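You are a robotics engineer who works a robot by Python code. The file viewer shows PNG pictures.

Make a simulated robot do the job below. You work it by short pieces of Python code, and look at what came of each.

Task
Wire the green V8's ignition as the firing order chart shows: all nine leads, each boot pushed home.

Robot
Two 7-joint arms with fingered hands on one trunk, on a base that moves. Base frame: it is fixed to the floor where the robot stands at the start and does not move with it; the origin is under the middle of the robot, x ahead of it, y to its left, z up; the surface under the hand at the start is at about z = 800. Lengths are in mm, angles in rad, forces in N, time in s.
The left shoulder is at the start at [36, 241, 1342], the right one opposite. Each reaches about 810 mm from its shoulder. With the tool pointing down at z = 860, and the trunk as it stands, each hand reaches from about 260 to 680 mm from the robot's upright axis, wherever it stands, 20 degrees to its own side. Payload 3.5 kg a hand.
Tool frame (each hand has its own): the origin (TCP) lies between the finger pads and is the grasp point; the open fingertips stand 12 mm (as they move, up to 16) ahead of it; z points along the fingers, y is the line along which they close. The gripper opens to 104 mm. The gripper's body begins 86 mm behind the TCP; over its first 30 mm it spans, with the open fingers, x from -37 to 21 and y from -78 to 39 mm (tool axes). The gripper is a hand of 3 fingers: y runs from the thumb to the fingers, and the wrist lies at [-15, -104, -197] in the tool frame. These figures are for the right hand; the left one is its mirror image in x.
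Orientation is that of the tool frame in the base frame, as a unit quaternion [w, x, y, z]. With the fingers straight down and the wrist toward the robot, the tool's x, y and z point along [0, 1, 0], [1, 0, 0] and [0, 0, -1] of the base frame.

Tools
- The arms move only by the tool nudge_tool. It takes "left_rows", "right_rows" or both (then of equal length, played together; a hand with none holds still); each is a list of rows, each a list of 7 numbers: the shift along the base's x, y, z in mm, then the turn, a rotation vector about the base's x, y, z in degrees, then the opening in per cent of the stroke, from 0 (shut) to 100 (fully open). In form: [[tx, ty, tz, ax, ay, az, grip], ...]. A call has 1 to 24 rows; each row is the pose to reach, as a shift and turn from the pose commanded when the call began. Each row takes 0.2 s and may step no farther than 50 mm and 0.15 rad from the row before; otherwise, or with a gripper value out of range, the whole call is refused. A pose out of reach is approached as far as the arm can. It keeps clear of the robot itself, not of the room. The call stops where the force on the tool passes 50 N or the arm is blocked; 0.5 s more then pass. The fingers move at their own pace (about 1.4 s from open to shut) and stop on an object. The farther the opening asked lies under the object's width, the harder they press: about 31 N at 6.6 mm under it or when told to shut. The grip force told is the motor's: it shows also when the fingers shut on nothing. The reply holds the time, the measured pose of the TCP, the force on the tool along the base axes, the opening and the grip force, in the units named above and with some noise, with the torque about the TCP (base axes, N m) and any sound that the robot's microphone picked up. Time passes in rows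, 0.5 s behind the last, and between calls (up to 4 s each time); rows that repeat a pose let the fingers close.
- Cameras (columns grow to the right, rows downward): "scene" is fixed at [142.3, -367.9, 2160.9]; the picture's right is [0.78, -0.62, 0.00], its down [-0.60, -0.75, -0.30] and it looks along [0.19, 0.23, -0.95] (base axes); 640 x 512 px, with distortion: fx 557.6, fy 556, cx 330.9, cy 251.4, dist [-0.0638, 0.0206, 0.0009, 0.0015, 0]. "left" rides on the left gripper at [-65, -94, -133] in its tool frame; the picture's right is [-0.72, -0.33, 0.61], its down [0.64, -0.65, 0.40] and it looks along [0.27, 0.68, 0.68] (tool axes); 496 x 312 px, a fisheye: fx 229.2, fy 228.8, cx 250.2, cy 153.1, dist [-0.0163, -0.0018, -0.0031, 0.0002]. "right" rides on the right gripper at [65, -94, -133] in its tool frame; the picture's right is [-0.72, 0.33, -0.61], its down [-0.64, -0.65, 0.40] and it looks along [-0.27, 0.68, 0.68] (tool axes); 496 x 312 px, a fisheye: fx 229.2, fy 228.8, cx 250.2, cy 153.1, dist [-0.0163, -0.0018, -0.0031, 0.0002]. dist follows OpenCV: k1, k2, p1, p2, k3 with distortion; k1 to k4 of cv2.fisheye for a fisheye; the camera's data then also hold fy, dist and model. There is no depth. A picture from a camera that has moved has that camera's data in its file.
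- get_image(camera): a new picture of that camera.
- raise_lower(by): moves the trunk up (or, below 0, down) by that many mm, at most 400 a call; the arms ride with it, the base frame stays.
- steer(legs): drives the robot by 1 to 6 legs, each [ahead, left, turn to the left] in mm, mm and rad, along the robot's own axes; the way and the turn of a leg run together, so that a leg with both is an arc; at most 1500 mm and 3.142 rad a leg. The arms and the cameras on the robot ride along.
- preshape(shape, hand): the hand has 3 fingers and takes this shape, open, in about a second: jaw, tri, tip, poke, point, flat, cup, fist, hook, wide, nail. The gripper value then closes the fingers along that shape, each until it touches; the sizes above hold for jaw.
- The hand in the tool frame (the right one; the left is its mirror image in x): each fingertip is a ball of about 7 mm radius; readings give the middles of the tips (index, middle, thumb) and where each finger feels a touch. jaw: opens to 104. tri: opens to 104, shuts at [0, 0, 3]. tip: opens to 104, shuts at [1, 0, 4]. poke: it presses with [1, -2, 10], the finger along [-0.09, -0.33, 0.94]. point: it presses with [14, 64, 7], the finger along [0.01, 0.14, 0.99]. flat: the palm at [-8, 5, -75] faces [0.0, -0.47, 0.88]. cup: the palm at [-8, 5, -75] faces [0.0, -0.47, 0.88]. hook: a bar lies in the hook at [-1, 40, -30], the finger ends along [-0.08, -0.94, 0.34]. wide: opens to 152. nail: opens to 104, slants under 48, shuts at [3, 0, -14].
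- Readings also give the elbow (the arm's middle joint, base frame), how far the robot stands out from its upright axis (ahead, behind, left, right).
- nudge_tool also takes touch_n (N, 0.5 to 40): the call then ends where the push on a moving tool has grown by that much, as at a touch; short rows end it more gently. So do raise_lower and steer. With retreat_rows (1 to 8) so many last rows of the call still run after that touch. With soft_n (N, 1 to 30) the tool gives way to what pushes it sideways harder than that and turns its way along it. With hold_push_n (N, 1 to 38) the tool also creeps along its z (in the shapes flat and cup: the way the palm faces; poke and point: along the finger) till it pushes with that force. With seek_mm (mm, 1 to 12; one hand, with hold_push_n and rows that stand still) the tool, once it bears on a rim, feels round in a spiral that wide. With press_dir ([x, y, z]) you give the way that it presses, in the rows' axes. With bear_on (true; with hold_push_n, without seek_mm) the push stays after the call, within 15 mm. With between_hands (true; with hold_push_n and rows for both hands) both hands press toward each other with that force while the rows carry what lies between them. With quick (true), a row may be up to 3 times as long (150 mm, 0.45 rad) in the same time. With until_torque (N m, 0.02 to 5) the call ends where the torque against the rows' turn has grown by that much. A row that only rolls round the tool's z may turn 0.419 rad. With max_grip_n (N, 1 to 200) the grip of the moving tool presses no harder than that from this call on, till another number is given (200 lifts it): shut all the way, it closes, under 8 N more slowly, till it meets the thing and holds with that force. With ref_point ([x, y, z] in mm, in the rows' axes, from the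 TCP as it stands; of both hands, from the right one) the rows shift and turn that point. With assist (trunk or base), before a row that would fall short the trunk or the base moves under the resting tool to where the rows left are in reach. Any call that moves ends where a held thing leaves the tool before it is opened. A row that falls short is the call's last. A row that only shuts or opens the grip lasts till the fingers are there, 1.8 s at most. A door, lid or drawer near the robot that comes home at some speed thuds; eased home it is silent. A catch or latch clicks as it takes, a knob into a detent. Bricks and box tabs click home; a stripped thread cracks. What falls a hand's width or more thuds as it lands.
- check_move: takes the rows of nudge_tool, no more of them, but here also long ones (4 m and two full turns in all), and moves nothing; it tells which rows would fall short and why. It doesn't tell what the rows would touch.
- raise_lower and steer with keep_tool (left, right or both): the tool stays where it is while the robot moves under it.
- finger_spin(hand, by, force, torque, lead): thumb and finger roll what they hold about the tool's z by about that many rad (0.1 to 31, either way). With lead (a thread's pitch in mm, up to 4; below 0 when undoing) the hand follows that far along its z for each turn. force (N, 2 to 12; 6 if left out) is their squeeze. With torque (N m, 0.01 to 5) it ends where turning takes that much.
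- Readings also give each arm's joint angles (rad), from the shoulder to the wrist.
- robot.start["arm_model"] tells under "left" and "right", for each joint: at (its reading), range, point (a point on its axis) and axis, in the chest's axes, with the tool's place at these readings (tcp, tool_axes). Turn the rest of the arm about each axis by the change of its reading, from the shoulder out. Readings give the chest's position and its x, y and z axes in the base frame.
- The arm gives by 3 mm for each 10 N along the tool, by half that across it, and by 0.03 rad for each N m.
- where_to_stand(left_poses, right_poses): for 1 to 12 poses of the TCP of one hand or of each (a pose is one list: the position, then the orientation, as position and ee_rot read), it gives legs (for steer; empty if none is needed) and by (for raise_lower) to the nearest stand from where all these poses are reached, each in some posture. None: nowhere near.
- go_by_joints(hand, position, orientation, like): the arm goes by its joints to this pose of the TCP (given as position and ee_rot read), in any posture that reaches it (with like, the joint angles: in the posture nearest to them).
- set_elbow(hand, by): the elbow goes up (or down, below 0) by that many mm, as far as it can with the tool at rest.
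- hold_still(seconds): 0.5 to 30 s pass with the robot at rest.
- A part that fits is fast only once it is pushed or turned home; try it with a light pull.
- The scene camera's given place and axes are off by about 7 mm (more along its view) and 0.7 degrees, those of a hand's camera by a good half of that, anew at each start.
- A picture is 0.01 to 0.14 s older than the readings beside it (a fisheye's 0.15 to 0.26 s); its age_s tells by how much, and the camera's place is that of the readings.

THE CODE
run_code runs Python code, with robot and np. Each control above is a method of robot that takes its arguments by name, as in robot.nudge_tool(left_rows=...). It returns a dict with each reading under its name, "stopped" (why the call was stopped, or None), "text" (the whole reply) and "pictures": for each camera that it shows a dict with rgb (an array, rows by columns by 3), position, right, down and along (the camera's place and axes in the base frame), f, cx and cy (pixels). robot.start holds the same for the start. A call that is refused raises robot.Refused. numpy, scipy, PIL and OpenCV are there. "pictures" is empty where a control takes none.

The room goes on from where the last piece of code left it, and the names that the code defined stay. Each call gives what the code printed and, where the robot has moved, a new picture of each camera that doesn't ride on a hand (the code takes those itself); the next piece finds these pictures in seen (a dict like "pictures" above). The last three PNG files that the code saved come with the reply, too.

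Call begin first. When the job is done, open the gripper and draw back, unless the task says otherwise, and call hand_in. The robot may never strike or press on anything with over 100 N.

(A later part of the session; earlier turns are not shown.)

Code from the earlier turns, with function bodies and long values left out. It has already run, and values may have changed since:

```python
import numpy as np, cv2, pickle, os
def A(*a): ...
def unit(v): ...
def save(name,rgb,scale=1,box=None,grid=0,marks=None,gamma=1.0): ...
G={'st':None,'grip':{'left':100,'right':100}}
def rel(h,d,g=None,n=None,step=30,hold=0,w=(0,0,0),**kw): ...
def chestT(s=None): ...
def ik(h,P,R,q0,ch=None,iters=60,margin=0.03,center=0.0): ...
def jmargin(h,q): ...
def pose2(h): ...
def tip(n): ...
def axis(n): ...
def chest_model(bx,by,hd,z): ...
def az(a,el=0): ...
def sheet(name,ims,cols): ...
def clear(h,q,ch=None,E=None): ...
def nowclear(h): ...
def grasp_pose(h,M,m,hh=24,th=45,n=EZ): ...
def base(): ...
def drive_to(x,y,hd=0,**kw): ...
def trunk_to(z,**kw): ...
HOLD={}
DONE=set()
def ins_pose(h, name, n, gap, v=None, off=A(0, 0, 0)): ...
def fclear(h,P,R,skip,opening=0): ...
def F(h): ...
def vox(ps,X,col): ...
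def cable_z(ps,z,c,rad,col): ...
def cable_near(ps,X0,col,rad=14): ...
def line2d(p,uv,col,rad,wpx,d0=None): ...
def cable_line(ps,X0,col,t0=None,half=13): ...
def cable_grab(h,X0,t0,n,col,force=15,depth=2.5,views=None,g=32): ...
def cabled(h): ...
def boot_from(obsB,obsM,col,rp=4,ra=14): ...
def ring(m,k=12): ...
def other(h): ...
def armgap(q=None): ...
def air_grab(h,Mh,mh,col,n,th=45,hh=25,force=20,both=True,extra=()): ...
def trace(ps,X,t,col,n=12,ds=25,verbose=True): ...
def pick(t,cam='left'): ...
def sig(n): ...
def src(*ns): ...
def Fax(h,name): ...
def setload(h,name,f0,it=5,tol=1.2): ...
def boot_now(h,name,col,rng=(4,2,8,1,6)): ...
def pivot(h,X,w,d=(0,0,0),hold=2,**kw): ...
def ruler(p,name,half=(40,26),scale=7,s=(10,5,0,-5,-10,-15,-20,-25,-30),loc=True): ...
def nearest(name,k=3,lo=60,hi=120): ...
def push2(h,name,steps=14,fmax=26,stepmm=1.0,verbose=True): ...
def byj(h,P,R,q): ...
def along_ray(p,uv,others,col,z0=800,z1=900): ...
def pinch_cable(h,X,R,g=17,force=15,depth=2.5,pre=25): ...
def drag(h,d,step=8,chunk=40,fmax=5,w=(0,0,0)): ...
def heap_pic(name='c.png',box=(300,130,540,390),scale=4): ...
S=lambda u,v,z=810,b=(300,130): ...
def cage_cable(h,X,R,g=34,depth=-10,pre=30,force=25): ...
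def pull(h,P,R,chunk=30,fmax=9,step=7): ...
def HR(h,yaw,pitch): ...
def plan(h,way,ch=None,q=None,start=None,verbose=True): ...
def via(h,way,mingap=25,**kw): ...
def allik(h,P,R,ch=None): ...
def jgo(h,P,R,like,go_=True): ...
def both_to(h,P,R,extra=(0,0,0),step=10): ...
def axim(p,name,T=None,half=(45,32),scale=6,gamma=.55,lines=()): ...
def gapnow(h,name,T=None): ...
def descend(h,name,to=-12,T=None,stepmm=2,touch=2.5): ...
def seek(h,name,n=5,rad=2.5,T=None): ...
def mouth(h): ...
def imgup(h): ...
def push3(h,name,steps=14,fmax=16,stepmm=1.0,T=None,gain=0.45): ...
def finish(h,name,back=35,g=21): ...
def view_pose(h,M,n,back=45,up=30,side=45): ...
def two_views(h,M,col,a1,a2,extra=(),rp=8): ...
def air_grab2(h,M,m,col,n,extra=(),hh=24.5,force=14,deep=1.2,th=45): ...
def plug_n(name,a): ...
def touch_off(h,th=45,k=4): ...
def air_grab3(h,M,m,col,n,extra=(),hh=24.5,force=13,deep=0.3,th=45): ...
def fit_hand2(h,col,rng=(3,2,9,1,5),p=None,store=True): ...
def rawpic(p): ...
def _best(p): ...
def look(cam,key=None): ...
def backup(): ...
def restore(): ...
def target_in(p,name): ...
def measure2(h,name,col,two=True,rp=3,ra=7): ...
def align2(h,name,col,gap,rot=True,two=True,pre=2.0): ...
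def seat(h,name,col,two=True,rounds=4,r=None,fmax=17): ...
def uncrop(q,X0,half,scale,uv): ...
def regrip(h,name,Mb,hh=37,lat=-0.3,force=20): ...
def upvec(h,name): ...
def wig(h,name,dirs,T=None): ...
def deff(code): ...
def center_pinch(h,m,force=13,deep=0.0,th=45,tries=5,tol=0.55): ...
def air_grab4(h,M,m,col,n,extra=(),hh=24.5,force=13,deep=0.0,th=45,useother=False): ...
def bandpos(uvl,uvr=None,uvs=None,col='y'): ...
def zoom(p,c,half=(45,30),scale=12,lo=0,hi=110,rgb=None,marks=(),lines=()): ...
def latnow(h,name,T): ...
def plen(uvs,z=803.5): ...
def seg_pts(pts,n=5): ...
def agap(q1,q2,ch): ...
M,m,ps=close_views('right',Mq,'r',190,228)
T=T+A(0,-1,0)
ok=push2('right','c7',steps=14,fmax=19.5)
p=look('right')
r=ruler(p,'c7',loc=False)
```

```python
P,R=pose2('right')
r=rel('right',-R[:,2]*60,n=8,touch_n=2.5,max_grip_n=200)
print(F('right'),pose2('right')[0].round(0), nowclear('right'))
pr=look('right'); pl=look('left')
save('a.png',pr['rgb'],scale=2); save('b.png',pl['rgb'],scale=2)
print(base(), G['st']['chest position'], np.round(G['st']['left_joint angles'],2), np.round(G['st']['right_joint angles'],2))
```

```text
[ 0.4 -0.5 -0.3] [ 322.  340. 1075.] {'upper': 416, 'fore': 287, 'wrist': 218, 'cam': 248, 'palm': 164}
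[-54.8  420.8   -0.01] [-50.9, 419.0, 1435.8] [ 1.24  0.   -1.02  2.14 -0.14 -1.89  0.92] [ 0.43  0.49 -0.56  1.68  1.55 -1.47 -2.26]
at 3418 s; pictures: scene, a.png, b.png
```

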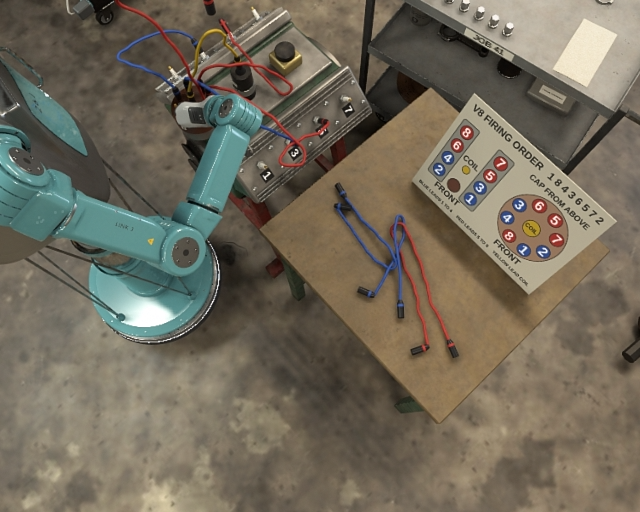

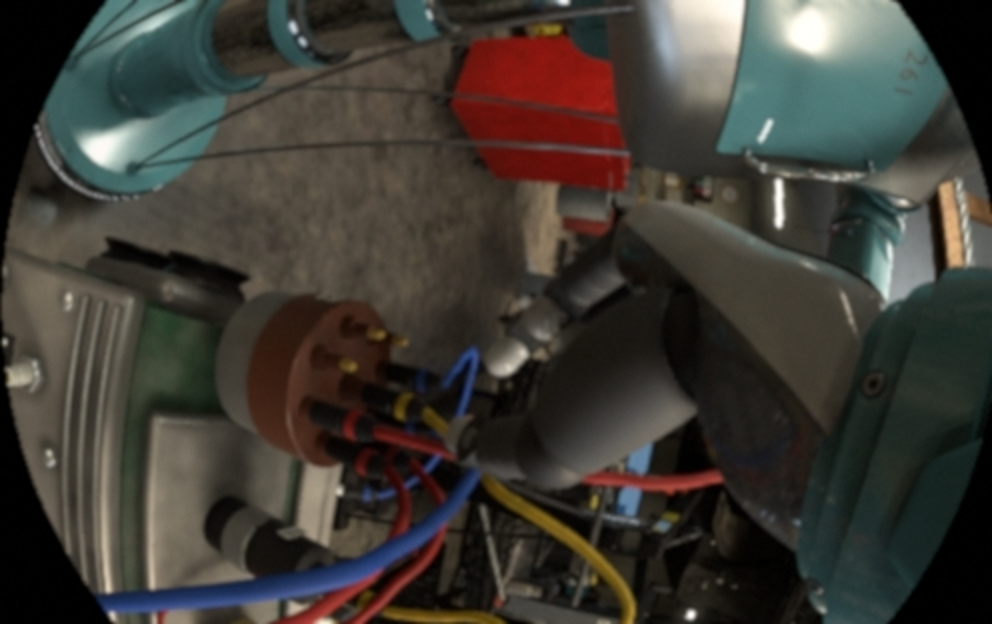

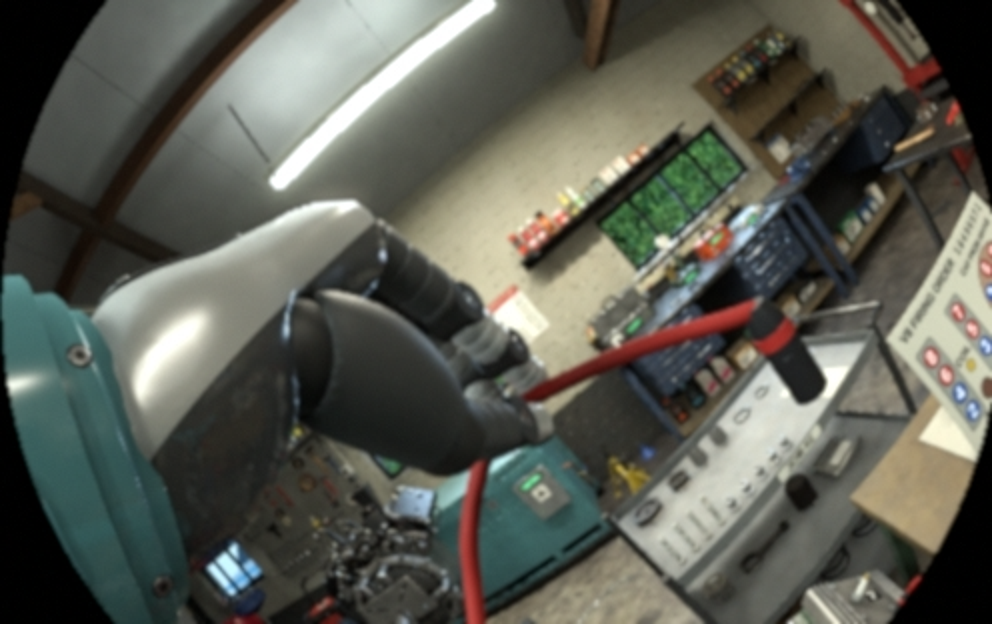

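```python
print(tip('p7'),axis('p7'),HOLD['right'])
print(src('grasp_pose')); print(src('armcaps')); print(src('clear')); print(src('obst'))
for a in (0,12,25,35,45):
    n=plug_n('p7',a)
    P,R=ins_pose('right','p7',n,-19)
    print(a,n.round(2),P.round(0),'z',R[:,2].round(2),'y',R[:,1].round(2),'wrist',(P+R@A(-15,-104,-197)).round(0),'cam',(P+R@A(65,-94,-133)).round(0),fclear('right',P,R,'p7'))
```

```text
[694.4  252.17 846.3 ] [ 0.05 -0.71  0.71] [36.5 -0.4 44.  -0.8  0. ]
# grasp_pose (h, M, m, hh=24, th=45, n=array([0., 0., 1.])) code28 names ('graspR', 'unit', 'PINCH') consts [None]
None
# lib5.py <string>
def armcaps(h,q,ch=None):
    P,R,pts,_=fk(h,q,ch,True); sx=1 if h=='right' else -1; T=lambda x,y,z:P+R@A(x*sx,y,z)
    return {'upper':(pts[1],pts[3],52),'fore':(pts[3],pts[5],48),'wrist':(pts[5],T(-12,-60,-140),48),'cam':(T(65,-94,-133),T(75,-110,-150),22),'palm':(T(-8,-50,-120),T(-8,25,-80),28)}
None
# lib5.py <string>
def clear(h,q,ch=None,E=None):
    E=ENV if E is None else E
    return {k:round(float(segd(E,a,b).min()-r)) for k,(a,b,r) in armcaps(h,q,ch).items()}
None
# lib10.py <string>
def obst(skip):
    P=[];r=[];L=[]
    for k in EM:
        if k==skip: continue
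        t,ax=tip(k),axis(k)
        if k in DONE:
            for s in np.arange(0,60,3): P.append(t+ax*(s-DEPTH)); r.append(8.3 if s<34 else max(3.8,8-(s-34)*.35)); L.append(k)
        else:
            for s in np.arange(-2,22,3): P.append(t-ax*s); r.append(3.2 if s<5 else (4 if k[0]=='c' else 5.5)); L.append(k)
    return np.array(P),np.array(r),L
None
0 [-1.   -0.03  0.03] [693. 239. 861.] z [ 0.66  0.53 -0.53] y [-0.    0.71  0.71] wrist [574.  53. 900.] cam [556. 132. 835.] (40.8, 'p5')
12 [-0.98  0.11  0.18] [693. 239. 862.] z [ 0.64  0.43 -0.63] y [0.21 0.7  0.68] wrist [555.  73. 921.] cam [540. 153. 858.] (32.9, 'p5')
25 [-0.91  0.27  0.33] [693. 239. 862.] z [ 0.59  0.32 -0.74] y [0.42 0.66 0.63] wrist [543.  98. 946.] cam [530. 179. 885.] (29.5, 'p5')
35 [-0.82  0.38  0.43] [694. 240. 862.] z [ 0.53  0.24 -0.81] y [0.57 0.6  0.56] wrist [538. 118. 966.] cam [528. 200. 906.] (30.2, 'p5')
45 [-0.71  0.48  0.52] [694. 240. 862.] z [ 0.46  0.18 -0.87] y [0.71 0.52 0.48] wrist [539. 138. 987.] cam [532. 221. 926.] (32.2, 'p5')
at 3418 s; pictures: none, as the robot has not moved
```

```python
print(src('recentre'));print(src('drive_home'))
for a in (25,38):
  n=plug_n('p7',a)
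  for by in (140,200,260):
    for z in (1150,1200,1260):
      ch=chest_model(30,by,0,z)
      P,R=ins_pose('right','p7',n,-19)
      s=allik('right',P,R,ch)
      print(a,by,z,[(x[0],np.round(x[-1],2)) if 0 else x for x in s[:1]])
```

```text
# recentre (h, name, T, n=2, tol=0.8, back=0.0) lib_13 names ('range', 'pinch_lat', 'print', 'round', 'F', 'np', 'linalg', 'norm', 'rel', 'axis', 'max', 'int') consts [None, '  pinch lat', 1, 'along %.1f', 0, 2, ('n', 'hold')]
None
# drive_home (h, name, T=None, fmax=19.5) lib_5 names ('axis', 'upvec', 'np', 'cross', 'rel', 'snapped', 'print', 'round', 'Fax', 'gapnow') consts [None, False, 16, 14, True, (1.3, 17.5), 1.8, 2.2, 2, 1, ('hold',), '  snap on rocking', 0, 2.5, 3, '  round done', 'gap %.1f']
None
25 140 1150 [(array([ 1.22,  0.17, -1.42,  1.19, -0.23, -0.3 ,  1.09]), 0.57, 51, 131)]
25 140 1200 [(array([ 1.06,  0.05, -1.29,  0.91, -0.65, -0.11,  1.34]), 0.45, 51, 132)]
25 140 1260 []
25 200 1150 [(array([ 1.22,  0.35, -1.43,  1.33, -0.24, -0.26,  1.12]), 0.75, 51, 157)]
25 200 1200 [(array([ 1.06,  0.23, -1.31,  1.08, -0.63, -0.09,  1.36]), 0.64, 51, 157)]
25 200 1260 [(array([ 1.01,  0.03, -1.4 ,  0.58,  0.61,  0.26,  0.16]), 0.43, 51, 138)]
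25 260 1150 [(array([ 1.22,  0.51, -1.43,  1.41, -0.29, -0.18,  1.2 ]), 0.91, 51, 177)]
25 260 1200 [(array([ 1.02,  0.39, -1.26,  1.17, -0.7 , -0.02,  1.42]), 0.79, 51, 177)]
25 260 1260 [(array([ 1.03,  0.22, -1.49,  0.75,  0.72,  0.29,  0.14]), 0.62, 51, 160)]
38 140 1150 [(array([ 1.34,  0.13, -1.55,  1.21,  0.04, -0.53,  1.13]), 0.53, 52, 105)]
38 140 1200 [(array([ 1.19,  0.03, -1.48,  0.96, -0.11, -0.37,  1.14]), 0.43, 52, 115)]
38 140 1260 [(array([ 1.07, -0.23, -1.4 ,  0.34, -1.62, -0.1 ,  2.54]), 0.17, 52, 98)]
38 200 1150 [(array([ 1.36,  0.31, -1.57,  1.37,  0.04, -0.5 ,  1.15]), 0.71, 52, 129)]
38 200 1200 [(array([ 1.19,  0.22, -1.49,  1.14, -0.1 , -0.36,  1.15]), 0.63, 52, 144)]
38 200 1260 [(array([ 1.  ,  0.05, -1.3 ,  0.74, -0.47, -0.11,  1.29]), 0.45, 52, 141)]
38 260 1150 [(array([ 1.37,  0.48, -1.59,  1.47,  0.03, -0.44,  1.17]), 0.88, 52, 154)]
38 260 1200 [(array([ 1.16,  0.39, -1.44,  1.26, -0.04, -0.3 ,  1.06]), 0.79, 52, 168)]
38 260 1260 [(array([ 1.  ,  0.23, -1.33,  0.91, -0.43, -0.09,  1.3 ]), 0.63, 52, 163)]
at 3418 s; pictures: none, as the robot has not moved
```

```python
P,R=pose2('right')
via('right',[(P-R[:,2]*50+A(0,0,20),R),(A(300,220,1200),R)])
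print(F('right'),F('left'))
Pn,Rn=A(380,130,1200),HR('right',25,25)
print(allik('right',Pn,Rn)[:3])
```

```text
right path: margin 0.48 clear 229 armgap 208 [ 0.5  0.9 -0.4  1.9  2.  -1.5 -2.2]
[-0.5  0.3 -0.3] [ 0.6 -0.1 -0.5]
[(array([ 0.64,  1.49, -0.97,  2.22,  0.54, -0.38,  0.87]), 0.29, 389, 208), (array([-0.03,  0.74,  0.16,  2.22,  0.96, -1.01, -0.08]), 0.29, 389, 208), (array([ 0.14,  0.22,  0.41,  2.22, -2.3 ,  1.47,  2.69]), 0.29, 389, 208)]
at 3422 s; pictures: scene
```

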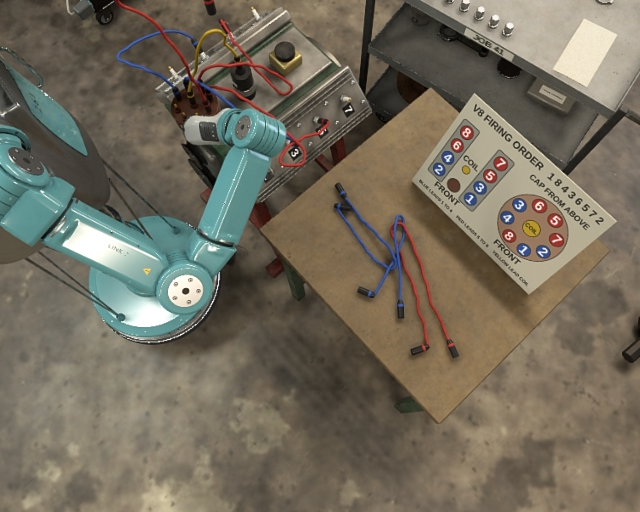

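```python
Pn,Rn=A(400,100,1150),HR('right',15,25)
try:
    via('right',[(Pn,Rn)])
except Exception as e:
    print(e); jgo('right',Pn,Rn,[0.6,0.6,-0.7,2.0,0.3,-1.0,0.7])
print(np.round(G['st']['right_joint angles'],2),pose2('right')[0].round(0))
```

```text
right path: margin 0.40 clear 332 armgap 208 [-0.1  0.6  0.1  2.1  0.7 -0.9 -0. ]
[-0.08  0.61  0.15  2.12  0.75 -0.92 -0.06] [ 399.   99. 1150.]
at 3430 s; pictures: scene
```

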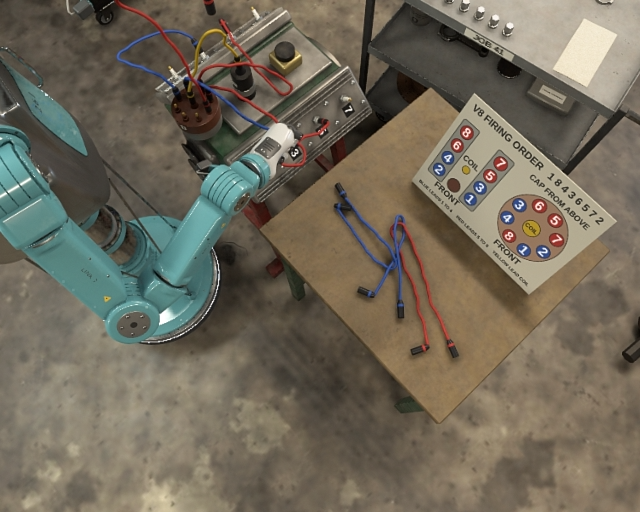

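```python
print(plan('left',[(A(520,320,1330),HR('left',10,35))]))
ok=pull('left',A(520,320,1330),HR('left',10,35),chunk=50,fmax=4,step=12)
print(ok,np.round(G['st']['left_joint angles'],2))
pr=look('right'); save('a.png',pr['rgb'],scale=2)
```

```text
left path: margin 0.14 clear 330 armgap 151 [ 1.2 -0.3 -1.1  1.3 -0.2 -1.7  1.2]
(array([ 1.24, -0.26, -1.15,  1.26, -0.2 , -1.65,  1.22]), np.float64(0.14311726675242953), 330, 151)
[ 429.  362. 1425.] [ 0.1 -0.1 -0.5] [ 0.2 -0.1  0.1] sp 15.7  353
[ 459.  349. 1393.] [-0.1 -0.2 -0.8] [ 0.2 -0.5 -0.3] sp 15.7  366
[ 490.  333. 1362.] [ 0.1 -0.4 -0.4] [ 0.   0.2 -0. ] sp 15.7  376
[ 519.  318. 1330.] [ 0.3  0.2 -0.1] [-0.1  0.1  0.1] sp 15.7  384
True [ 1.43 -0.2  -1.39  1.26  0.09 -1.66  1.44]
at 3437 s; pictures: scene, a.png
```

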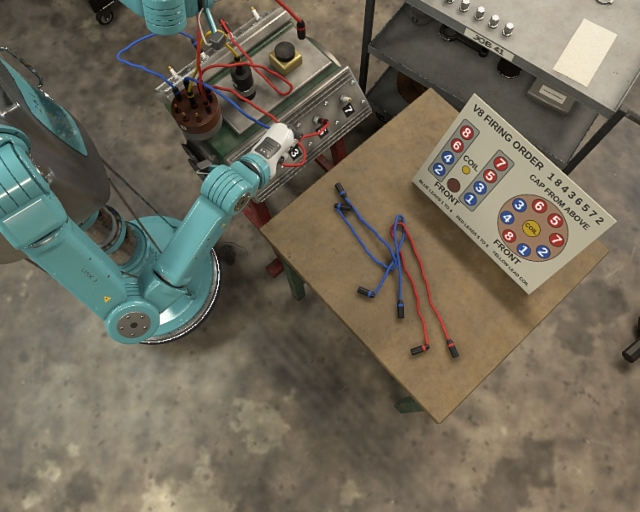

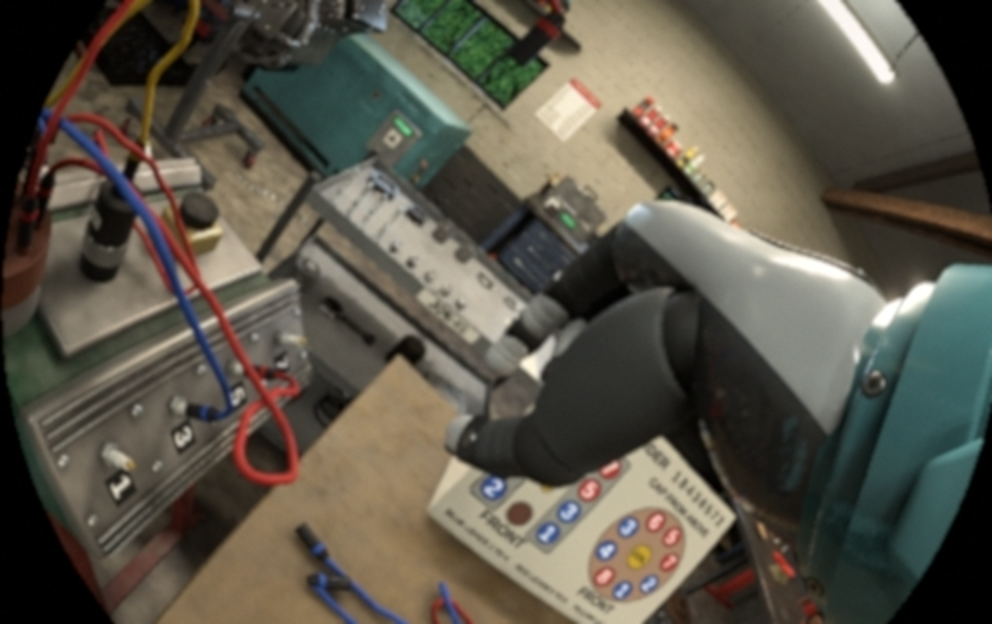

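```python
trunk_to(1350,keep_tool='both')
drive_to(15,330,0,keep_tool='left')
print(base(),F('left'),pose2('left')[0].round(0),pose2('right')[0].round(0))
ok=pull('left',A(570,290,1200),HR('left',25,25),chunk=50,fmax=4,step=12)
print(ok,np.round(G['st']['left_joint angles'],2))
```

```text
[  8.2 328.2  -0. ] [-0.06 -0.07 -0.21] [ 517.  316. 1332.] [ 467.    7. 1152.]
[ 535.  306. 1288.] [ 0.2  0.1 -0.7] [-0.2 -0.  -0.2] sp 15.7  356
[ 552.  301. 1243.] [ 0.3  0.5 -0.7] [ 0.4 -0.   0. ] sp 15.7  326
[ 570.  290. 1200.] [ 0.7 -0.3 -0.5] [ 0.6 -0.3 -0.1] sp 15.7  310
True [ 1.58 -0.12 -1.58  1.34  0.49 -1.86  1.74]
at 3450 s; pictures: scene
```

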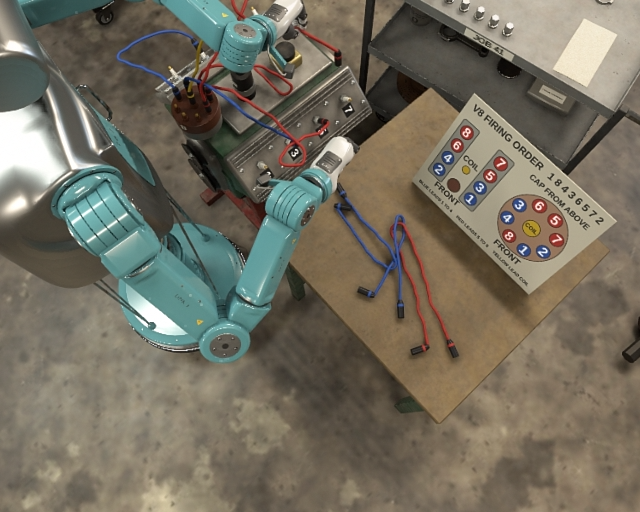

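```python
ch=chest_model(15,260,0,1210)
ql0=A(G['st']['left_joint angles']); 
n=plug_n('p7',30)
Pi,Ri=ins_pose('right','p7',n,-19)
qi,e,_=ik('right',Pi,Ri,[1.1,0.39,-1.3,1.2,-0.4,-0.1,1.2],ch,iters=80,center=0.15); print('ins',qi.round(2),round(e,1))
Pi2,Ri2=ins_pose('right','p7',n,30)
qi2,e,_=ik('right',Pi2,Ri2,qi,ch,iters=80,center=0.15)
for yaw in (-15,0,15):
  for pitch in (15,30,45):
    Rh=HR('left',yaw,pitch); out=[]
    for Ph in (A(620,270,1110),A(690,280,985),A(695,290,945)):
        q,e,_=ik('left',Ph,Rh,ql0,ch,iters=80,center=0.15)
        if Ph[2]>1100:
            M=Ph-Rh[:,0]*85+A(0,0,-100)
            Pg,Rg=grasp_pose('right',M,A(0,0,-1.),27,44,az(205))
            qr,e2,_=ik('right',Pg,Rg,qi,ch,iters=80,center=0.15)
        else: qr=qi2 if Ph[2]>970 else qi
        out.append((round(e),round(jmargin('left',q).min(),2),round(q[3],2),round(agap(q,qr,ch)),round(min(clear('left',q,ch).values()))))
    print(yaw,pitch,out)
```

```text
ins [ 1.07  0.33 -1.31  1.06 -0.32 -0.05  1.14] 0.0
Traceback (most recent call last):
  File "code490", line 18, in <module>
    out.append((round(e),round(jmargin('left',q).min(),2),round(q[3],2),round(agap(q,qr,ch)),round(min(clear('left',q,ch).values()))))
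                                                                        ~~~~~^^^^^^^^^^^^^^^
TypeError: type tuple doesn't define __round__ method
at 3450 s; pictures: none, as the robot has not moved
```

```python
for yaw in (-15,0,15):
  for pitch in (15,30,45):
    Rh=HR('left',yaw,pitch); out=[]
    for Ph in (A(620,270,1110),A(690,280,985),A(695,290,945)):
        q,e,_=ik('left',Ph,Rh,ql0,ch,iters=80,center=0.15)
        if Ph[2]>1100:
            M=Ph-Rh[:,0]*85+A(0,0,-100)
            Pg,Rg=grasp_pose('right',M,A(0,0,-1.),27,44,az(205))
            qr,e2,_=ik('right',Pg,Rg,qi,ch,iters=80,center=0.15)
        else: qr=qi2 if Ph[2]>970 else qi
        out.append((round(e),round(float(jmargin('left',q).min()),2),round(float(q[3]),2),round(agap(q,qr,ch)[0]),round(min(clear('left',q,ch).values()))))
    print(yaw,pitch,out)
```

```text
-15 15 [(0, 0.74, 1.64, 86, 209), (0, 0.66, 1.29, 80, 115), (0, 0.67, 1.24, 62, 83)]
-15 30 [(0, 0.67, 1.84, 74, 182), (0, 0.75, 1.47, 80, 79), (0, 0.74, 1.4, 59, 46)]
-15 45 [(0, 0.57, 1.95, 65, 130), (0, 0.77, 1.52, 80, 41), (0, 0.75, 1.42, 57, 13)]
0 15 [(0, 0.57, 1.59, 77, 220), (0, 0.57, 1.25, 80, 121), (0, 0.57, 1.2, 61, 90)]
0 30 [(0, 0.49, 1.78, 69, 195), (0, 0.62, 1.41, 66, 80), (0, 0.62, 1.35, 43, 52)]
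0 45 [(0, 0.45, 1.87, 60, 120), (0, 0.62, 1.45, 53, 30), (0, 0.61, 1.36, 28, 3)]
15 15 [(0, 0.45, 1.47, 54, 231), (0, 0.44, 1.12, 65, 126), (0, 0.44, 1.07, 49, 98)]
15 30 [(0, 0.32, 1.62, 51, 217), (0, 0.46, 1.25, 35, 80), (0, 0.46, 1.19, 16, 53)]
15 45 [(0, 0.17, 1.7, 51, 129), (0, 0.43, 1.27, 10, 26), (0, 0.43, 1.18, -14, 5)]
at 3450 s; pictures: none, as the robot has not moved
```

```python
ok=pull('left',A(590,280,1170),HR('left',-5,20),chunk=40,fmax=4,step=12)
trunk_to(1260,keep_tool='both')
drive_to(15,262,0,keep_tool='left')
print(base(),F('left'),pose2('left')[0].round(0),pose2('right')[0].round(0),G['st']['left_elbow'])
print(np.round(G['st']['left_joint angles'],2))
pr=look('right'); pl=look('left')
save('a.png',pr['rgb'],scale=2); save('b.png',pl['rgb'],scale=2)
```

```text
[ 589.  279. 1171.] [-0.3 -0.4  0. ] [-0.  -0.1  0.1] sp 15.7  286
[ 17.8  265.3   -0.01] [-0.39  0.26 -0.3 ] [ 589.  278. 1171.] [ 474.  -59. 1151.] [367.5, 576.4, 1285.0]
[ 1.72  0.36 -1.45  1.79  0.7  -1.47  1.35]
at 3459 s; pictures: scene, a.png, b.png
```

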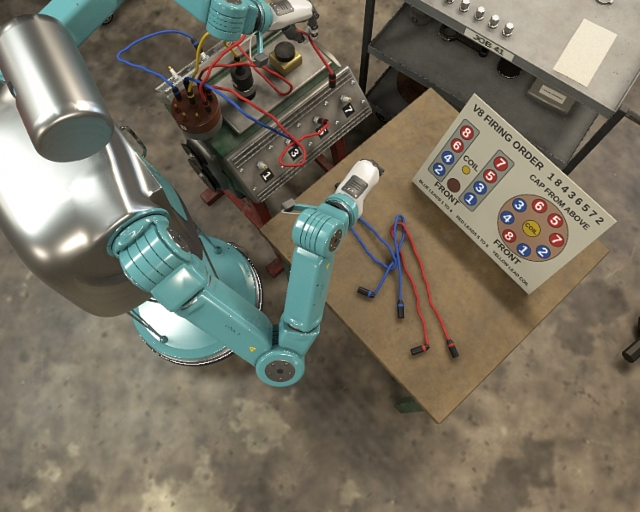

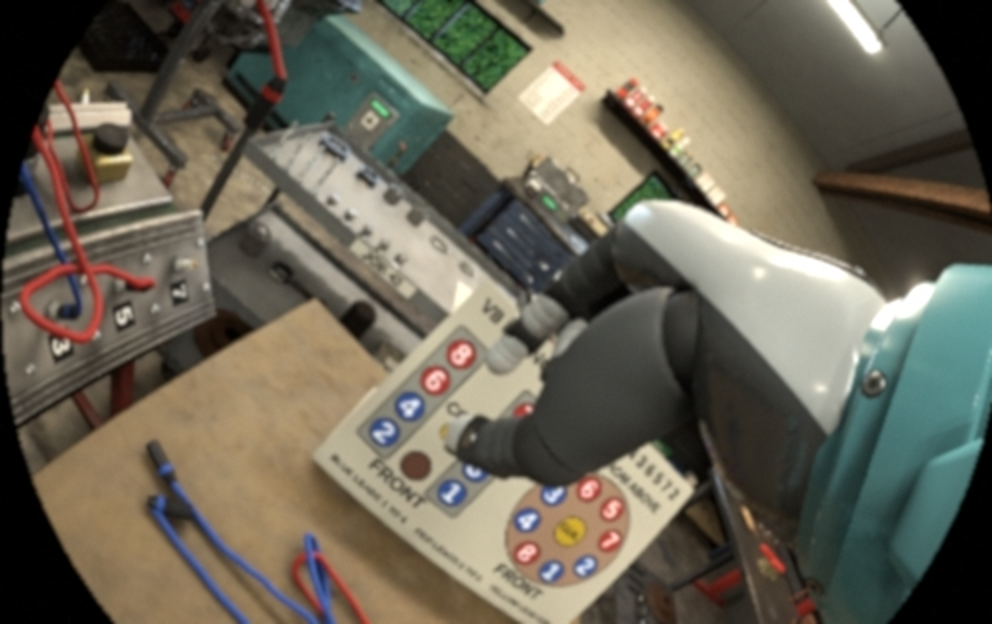

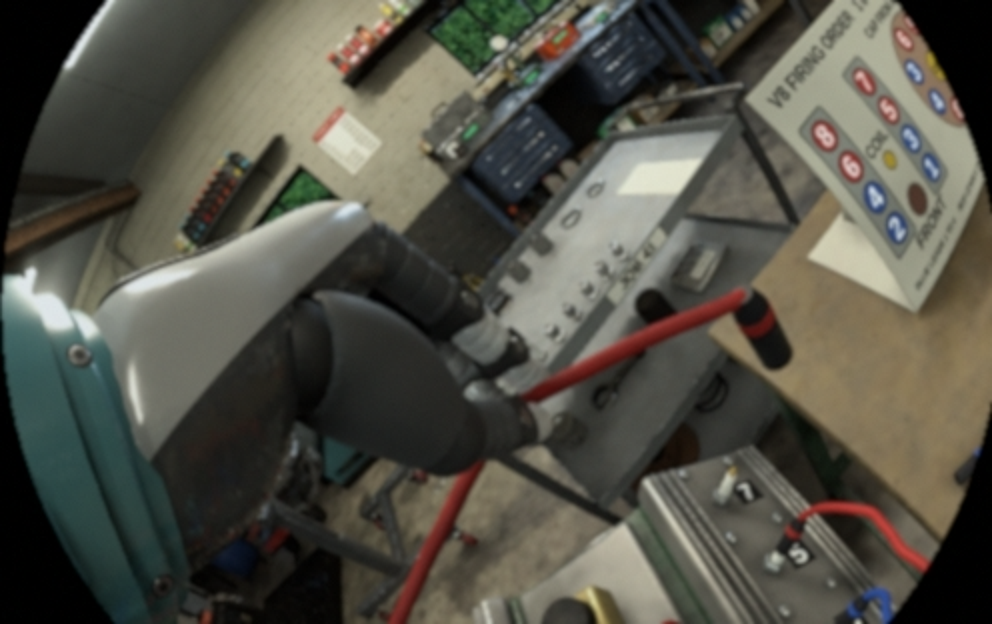

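```python
trunk_to(1215,keep_tool='both')
M,m,ps=hang_fit((380,163),(136,47),(333,78),'red')
print(M,m)
```

```text
Traceback (most recent call last):
  File "code493", line 2, in <module>
    M,m,ps=hang_fit((380,163),(136,47),(333,78),'red')
           ~~~~~~~~^^^^^^^^^^^^^^^^^^^^^^^^^^^^^^^^^^^
  File "code69", line 3, in bandpx
    a=np.asarray(p['rgb']).astype(float); c=np.maximum({'r':a[...,0]-1.35*a[...,1],'b':a[...,2]-a[...,0],'y':a[...,1]-1.35*a[...,2]}[col],0)
                                                       ~~~~~~~~~~~~~~~~~~~~~~~~~~~~~~~~~~~~~~~~~~~~~~~~~~~~~~~~~~~~~~~~~~~~~~~~~~~~~^^^^^
KeyError: 'red'
at 3462 s; pictures: scene
```

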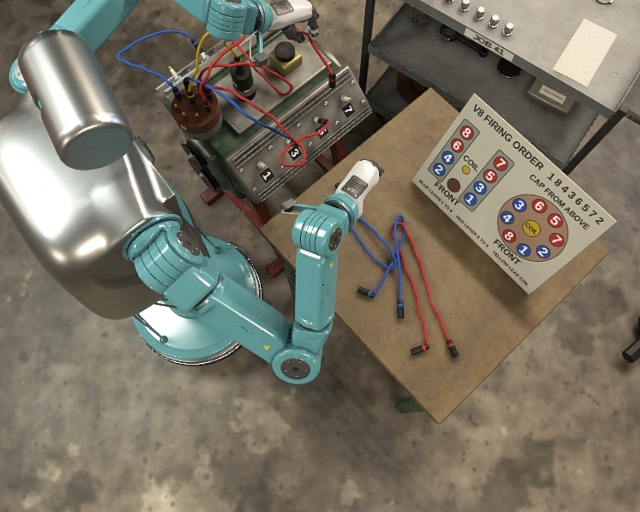

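```python
M,m,ps=hang_fit((380,163),(136,47),(333,78),'r')
print(M,m)
```

```text
band [ 578.5  186.8 1120.1] 1.8
band [ 578.5  186.6 1120.2] 1.8
mouth [ 581.1  186.9 1093.8] [ 0.01 -0.01 -1.  ] 34.8
[ 581.11  186.85 1093.85] [ 0.01 -0.01 -1.  ]
at 3463 s; pictures: scene, a.png
```

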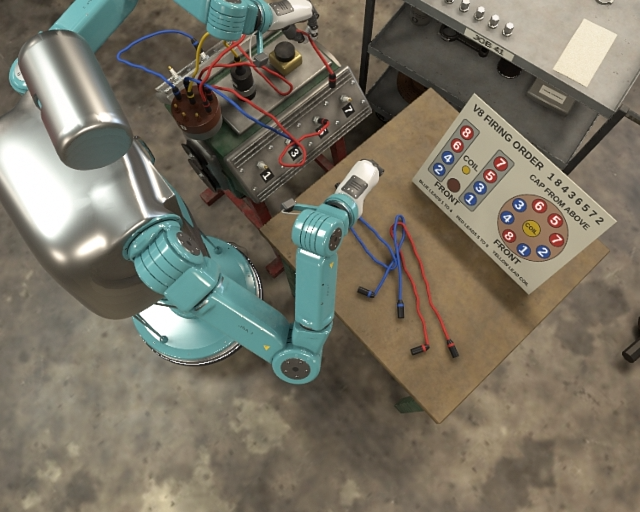

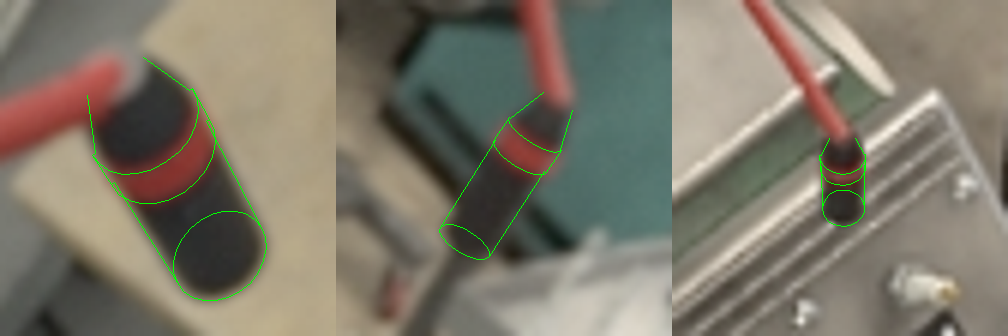

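```python
for a_ in (215,235):
    Pg,Rg=grasp_pose('right',M,A(0,0,-1.),27,44,az(a_))
    plan('right',[(Pg-Rg[:,2]*45,Rg),(Pg,Rg)])
r=air_grab4('right',M,A(0,0,-1.),'r',az(230),extra=ps,hh=27,force=11,th=44,top=0)
print(HOLD['right'],F('left'),F('right'))
```

```text
right path: margin 0.18 clear 267 armgap 43 [ 1.3  0.5 -0.8  1.5  1.7 -1.4 -1.6]
right path: margin 0.19 clear 255 armgap 70 [ 1.4  0.4 -0.8  1.2  1.9 -1.6 -2. ]
right path: margin 0.19 clear 251 armgap 76 [ 1.3  0.5 -0.7  1.4  1.9 -1.6 -1.9]
boot [ 579.7  187.2 1094.9] (174.2, -89.2) score 28.5 in tool [26.2 -0.7 44.6  1.6  0.8]
4 right w 9.6 gf 4.3 tips [[1.4, 11.7, 4.2], [-9.3, -3.3, -50.1], [-0.2, -14.4, 3.1]] touch [[-0.2, 6.0, 4.9], None, [-0.7, -10.6, 3.6]]
  touch offset -1.08
4 right w 10.2 gf 4.0 tips [[0.3, 12.3, 5.0], [-9.2, -3.7, -52.6], [0.7, -14.9, 2.8]] touch [[1.7, 7.0, 4.4], None, [0.4, -9.3, 3.3]]
  touch offset 0.37
8 right w 10.4 gf 8.4 tips [[0.5, 11.9, 3.8], [-8.0, -1.8, -57.3], [0.0, -14.0, 2.5]] touch [[1.2, 7.0, 4.1], None, [0.4, -9.6, 3.1]]
11 right w 9.7 gf 11.1 tips [[0.5, 11.9, 3.8], [-7.7, -3.3, -58.3], [0.0, -14.0, 2.5]] touch [[1.1, 7.5, 4.0], None, [-0.6, -8.8, 2.3]]
  full: offset 0.32 gf 11.0
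right hold [26.6 -0.6 36.1 -0.9  0.2] gf 11.0
[26.64 -0.6  36.12 -0.93  0.24] [-0.23 -0.25  0.47] [-0.36  0.3  -0.3 ]
at 3486 s; pictures: scene, a.png
```

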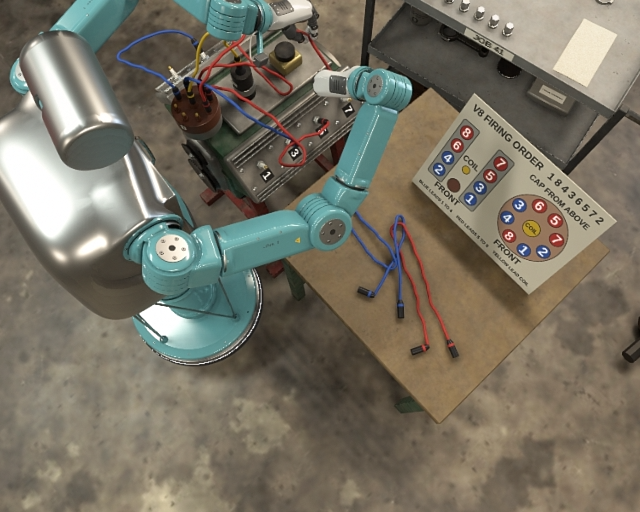

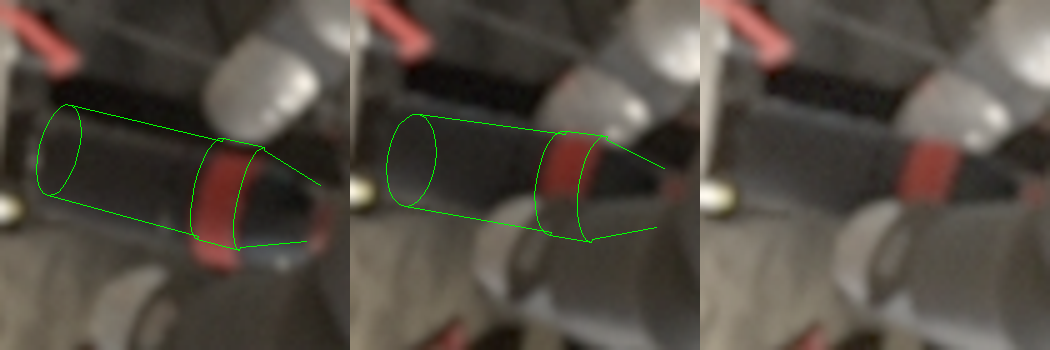

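```python
deff('''
def tailpos(h,P=None,R=None,L=44):
    if P is None: P,R=pose2(h)
    Mt,mt=hand_model(h,HOLD[h]); return P+R@(Mt-mt*L)
''')
rel('right',(0,0,0),g=0,hold=1,max_grip_n=9)
t0=tailpos('right'); print(t0.round(0),(pose2('left')[0]-t0).round(0),np.linalg.norm(pose2('left')[0]-t0))
ch=chestT(); ql0=A(G['st']['left_joint angles']); qr0=A(G['st']['right_joint angles'])
print(qr0.round(2))
for a in (15,25):
  n=plug_n('p7',a)
  for gap in (30,-19):
    Pi,Ri=ins_pose('right','p7',n,gap)
    qi,e,_=ik('right',Pi,Ri,[1.1,0.39,-1.3,1.2,-0.4,-0.1,1.2],ch,iters=80,center=0.15)
    t=tailpos('right',Pi,Ri)
    for d,yaw in ((A(.45,.58,.68),-20),(A(.6,.45,.66),-30)):
        Ph=t+unit(d)*92; Rh=HR('left',yaw,20)
        q,e2,_=ik('left',Ph,Rh,ql0,ch,iters=80,center=0.15)
        print(a,gap,Ph.round(0),'right',qi.round(1),round(e),'left',round(e2),round(float(q[3]),2),round(float(jmargin('left',q).min()),2),agap(q,qi,ch)[0],min(clear('left',q,ch).values()),min(clear('right',qi,ch).values()),(Ri.T@unit(d)).round(2))
```

```text
[ 582.  185. 1140.] [ 7. 93. 31.] 98.30963792845189
[ 1.31  0.32 -0.53  1.25  1.69 -1.7  -1.89]
15 30 [739. 253. 961.] right [ 1.   0.3 -1.1  0.8 -0.5  0.5  1.1] 0 left 0 0.94 0.51 73 93 80 [-0.22  0.97  0.04]
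15 30 [753. 241. 959.] right [ 1.   0.3 -1.1  0.8 -0.5  0.5  1.1] 0 left 0 0.67 0.43 75 99 80 [-0.41  0.91  0.07]
15 -19 [737. 288. 926.] right [ 1.   0.1 -1.   0.5 -0.5  0.6  0.9] 0 left 0 0.98 0.6 73 61 46 [-0.22  0.97  0.04]
15 -19 [751. 276. 925.] right [ 1.   0.1 -1.   0.5 -0.5  0.6  0.9] 0 left 0 0.73 0.52 75 67 46 [-0.41  0.91  0.07]
25 30 [739. 253. 961.] right [ 1.1  0.4 -1.3  1.  -0.4  0.3  1.3] 0 left 0 0.94 0.51 66 93 102 [-0.08  0.99 -0.06]
25 30 [753. 241. 959.] right [ 1.1  0.4 -1.3  1.  -0.4  0.3  1.3] 0 left 0 0.67 0.43 67 99 102 [-0.28  0.96 -0.02]
25 -19 [737. 288. 926.] right [ 1.   0.2 -1.2  0.8 -0.4  0.3  1.2] 0 left 0 0.98 0.6 66 61 62 [-0.08  0.99 -0.06]
25 -19 [751. 276. 925.] right [ 1.   0.2 -1.2  0.8 -0.4  0.3  1.2] 0 left 0 0.73 0.52 67 67 62 [-0.28  0.96 -0.02]
at 3487 s; pictures: scene
```

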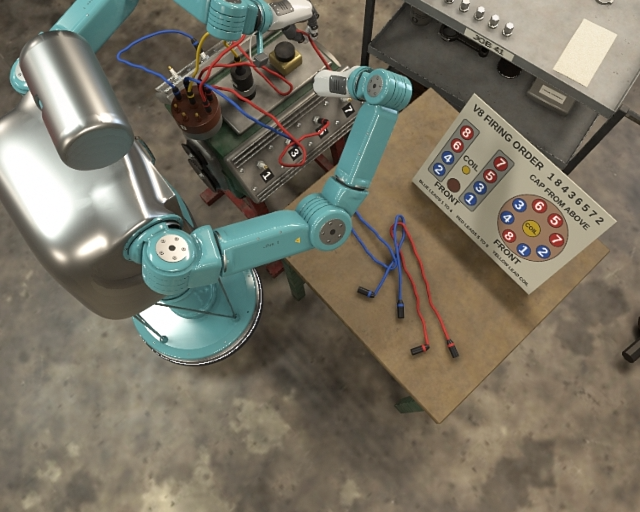

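```python
trunk_to(1180,keep_tool='both')
n7=plug_n('p7',27)
Pi,Ri=ins_pose('right','p7',n7,35)
Ph_,Rh_=ins_pose('right','p7',n7,-19)
P0,R0=pose2('right')
Pm=A(660,180,1020)
plan('right',[(Pm,Ri),(Pi,Ri),(Ph_,Rh_)])
print(G['st']['left_elbow'],G['st']['right_elbow'],F('left'),F('right'))
deff('''
def carry2(h,P,R,d1,R1,L=94,chunk=30,ach=12,fmax=3.5):
    # move the boot-holding hand to (P,R); the other hand keeps L from the tail, direction blending to d1
    o=other(h); s=pose2(h); so=pose2(o); t=tailpos(h); d0=so[0]-t; L0=np.linalg.norm(d0); d0=d0/L0
    n=max(nsteps(h,P,R,chunk,np.radians(ach)),nsteps(o,so[0],R1,chunk,np.radians(ach)),1)
    for i in range(n):
        u=(i+1)/n; Pk,Rk=interp(s,(P,R),u); Ro=interp(so,(so[0],R1),u)[1]
        Po=tailpos(h,Pk,Rk)+unit(d0*(1-u)+unit(d1)*u)*(L0+(L-L0)*min(1,3*u))
        ok=smove({h:(Pk,Rk),o:(Po,Ro)},step=10)
        fa,fb=F(h),F(o); print(pose2(h)[0].round(0),fa.round(1),pose2(o)[0].round(0),fb.round(1),'w',G['st'][h+'_grip_width'],'d %.0f'%np.linalg.norm(tailpos(h)-pose2(o)[0]))
        if not ok or max(np.linalg.norm(fa),np.linalg.norm(fb))>fmax: return False
    return True
''')
```

```text
right path: margin 0.45 clear 62 armgap 91 [ 0.9  0.2 -0.7  1.1  1.5 -0.5 -1.1]
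[386.0, 570.7, 1244.6] [370.1, -62.3, 1111.7] [ 0.1 -0.5  0.3] [ 0.   0.2 -0.6]
at 3488 s; pictures: scene
```

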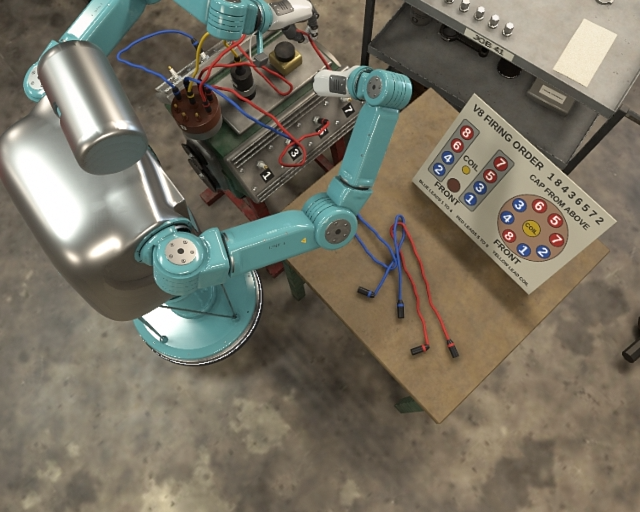

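```python
d7=A(.6,.45,.66)
ok=carry2('right',A(670,180,1000),Ri,d7,HR('left',-28,20))
pr=look('right'); pl=look('left')
save('a.png',pr['rgb'],scale=2); save('b.png',pl['rgb'],scale=2)
```

```text
[ 593.  184. 1110.] [ 0.3  0.5 -0.2] [ 607.  272. 1161.] [-0.1  0.1 -0.1] w 8.5 d 97
[ 603.  186. 1094.] [-1.7 -1.5  0.2] [ 628.  264. 1147.] [-0.2  1.6  0.7] w 8.7 d 93
[ 615.  183. 1078.] [ 1.2 -1.4 -1.1] [ 647.  256. 1139.] [0.4 0.5 0.6] w 8.7 d 95
[ 625.  182. 1062.] [-0.5 -1.9 -0.2] [ 663.  247. 1125.] [0.2 1.1 0.5] w 8.7 d 93
[ 635.  184. 1046.] [ 0.  -0.7  0. ] [ 681.  241. 1111.] [ 1.3  0.5 -0.9] w 8.7 d 94
[ 648.  180. 1032.] [ 0.3 -0.1 -0.5] [ 699.  228. 1100.] [ 0.3 -0.4  0.4] w 8.7 d 93
[ 662.  180. 1015.] [ 0.3 -0.3  0. ] [ 715.  221. 1086.] [0.4 0.8 0.1] w 9.3 d 94
[ 670.  181. 1001.] [-0.5  0.7  1.2] [ 729.  211. 1071.] [ 0.  -0.1 -0.1] w 9.3 d 94
at 3499 s; pictures: scene, a.png, b.png
```

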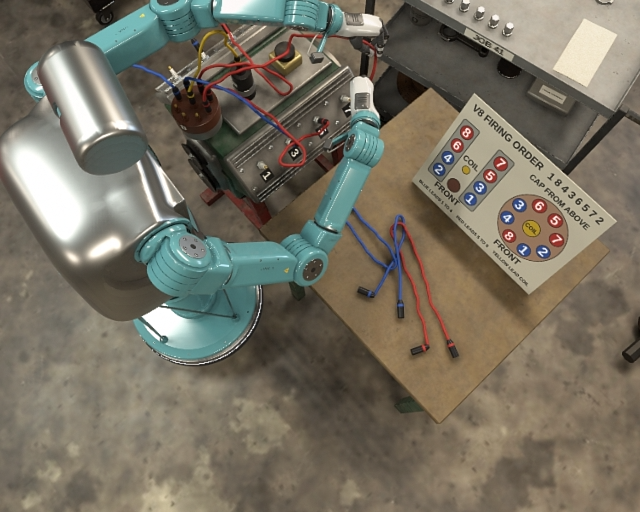

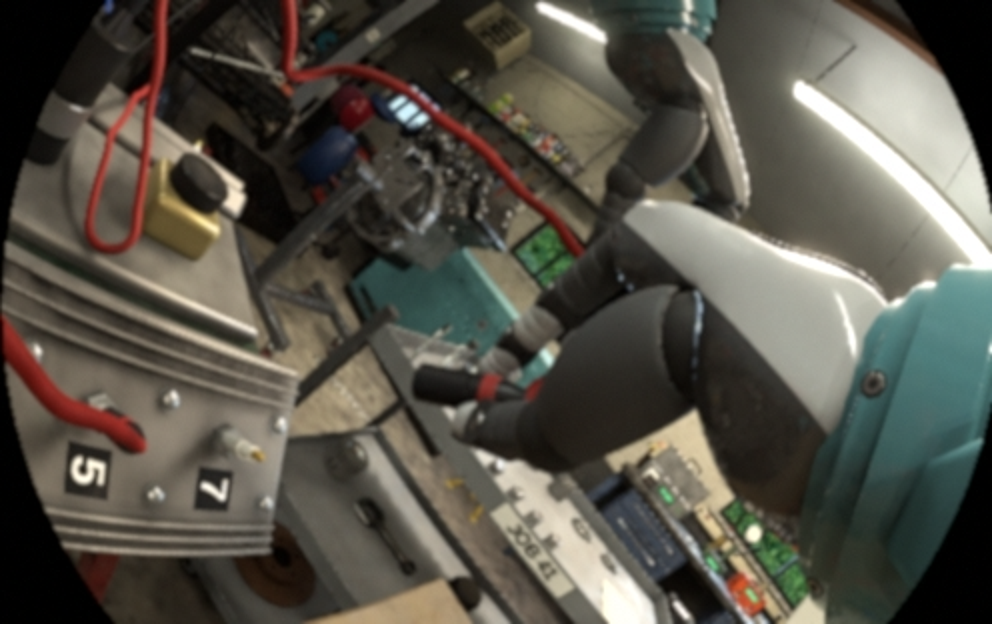

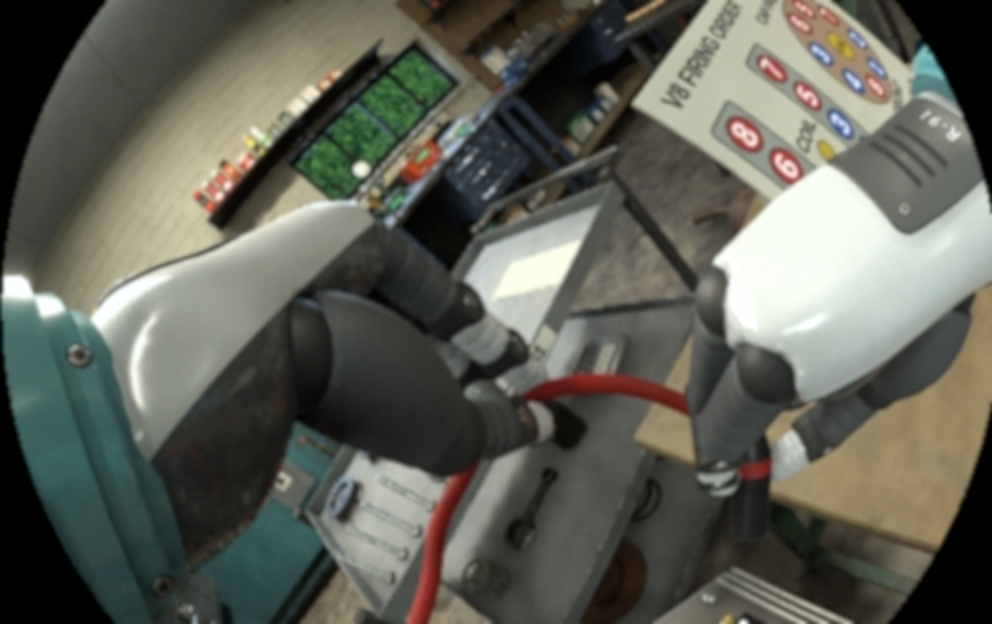

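```python
Pi,Ri=ins_pose('right','p7',n7,28)
ok=carry2('right',Pi,Ri,d7,HR('left',-28,20),L=93)
H0=HOLD['right'].copy()
r=measure2('right','p7','r',two=True); T=r['T']
sheet('a.png',r['ims'],2)
pr=look('right'); pl=look('left')
sheet('b.png',[pr['rgb'],pl['rgb']],2)
```

```text
[674. 190. 972.] [ 0.6 -0.7  1.2] [ 735.  220. 1042.] [-1.7 -0.7 -0.6] w 9.4 d 94
[685. 195. 943.] [ 0.  -0.2  0.6] [ 742.  225. 1015.] [-0.6  0.4 -1.3] w 9.5 d 94
[689. 206. 916.] [ 0.  -1.1  0.5] [748. 235. 986.] [-1.1 -0.2 -0.2] w 9.5 d 93
[696. 213. 888.] [ 0.  -1.2  0.6] [754. 243. 958.] [-0.9  1.2 -0.3] w 9.5 d 92
hold [27.6  0.  43.5 -1.3 -1.6] score 24 | lat [-5.9  0.9  1.3] gap 25.6 tilt 7.7 [(1, True), (1, True)] sin 0.91 [-0.6 -1.8 -0.8]
at 3504 s; pictures: scene, a.png, b.png
```

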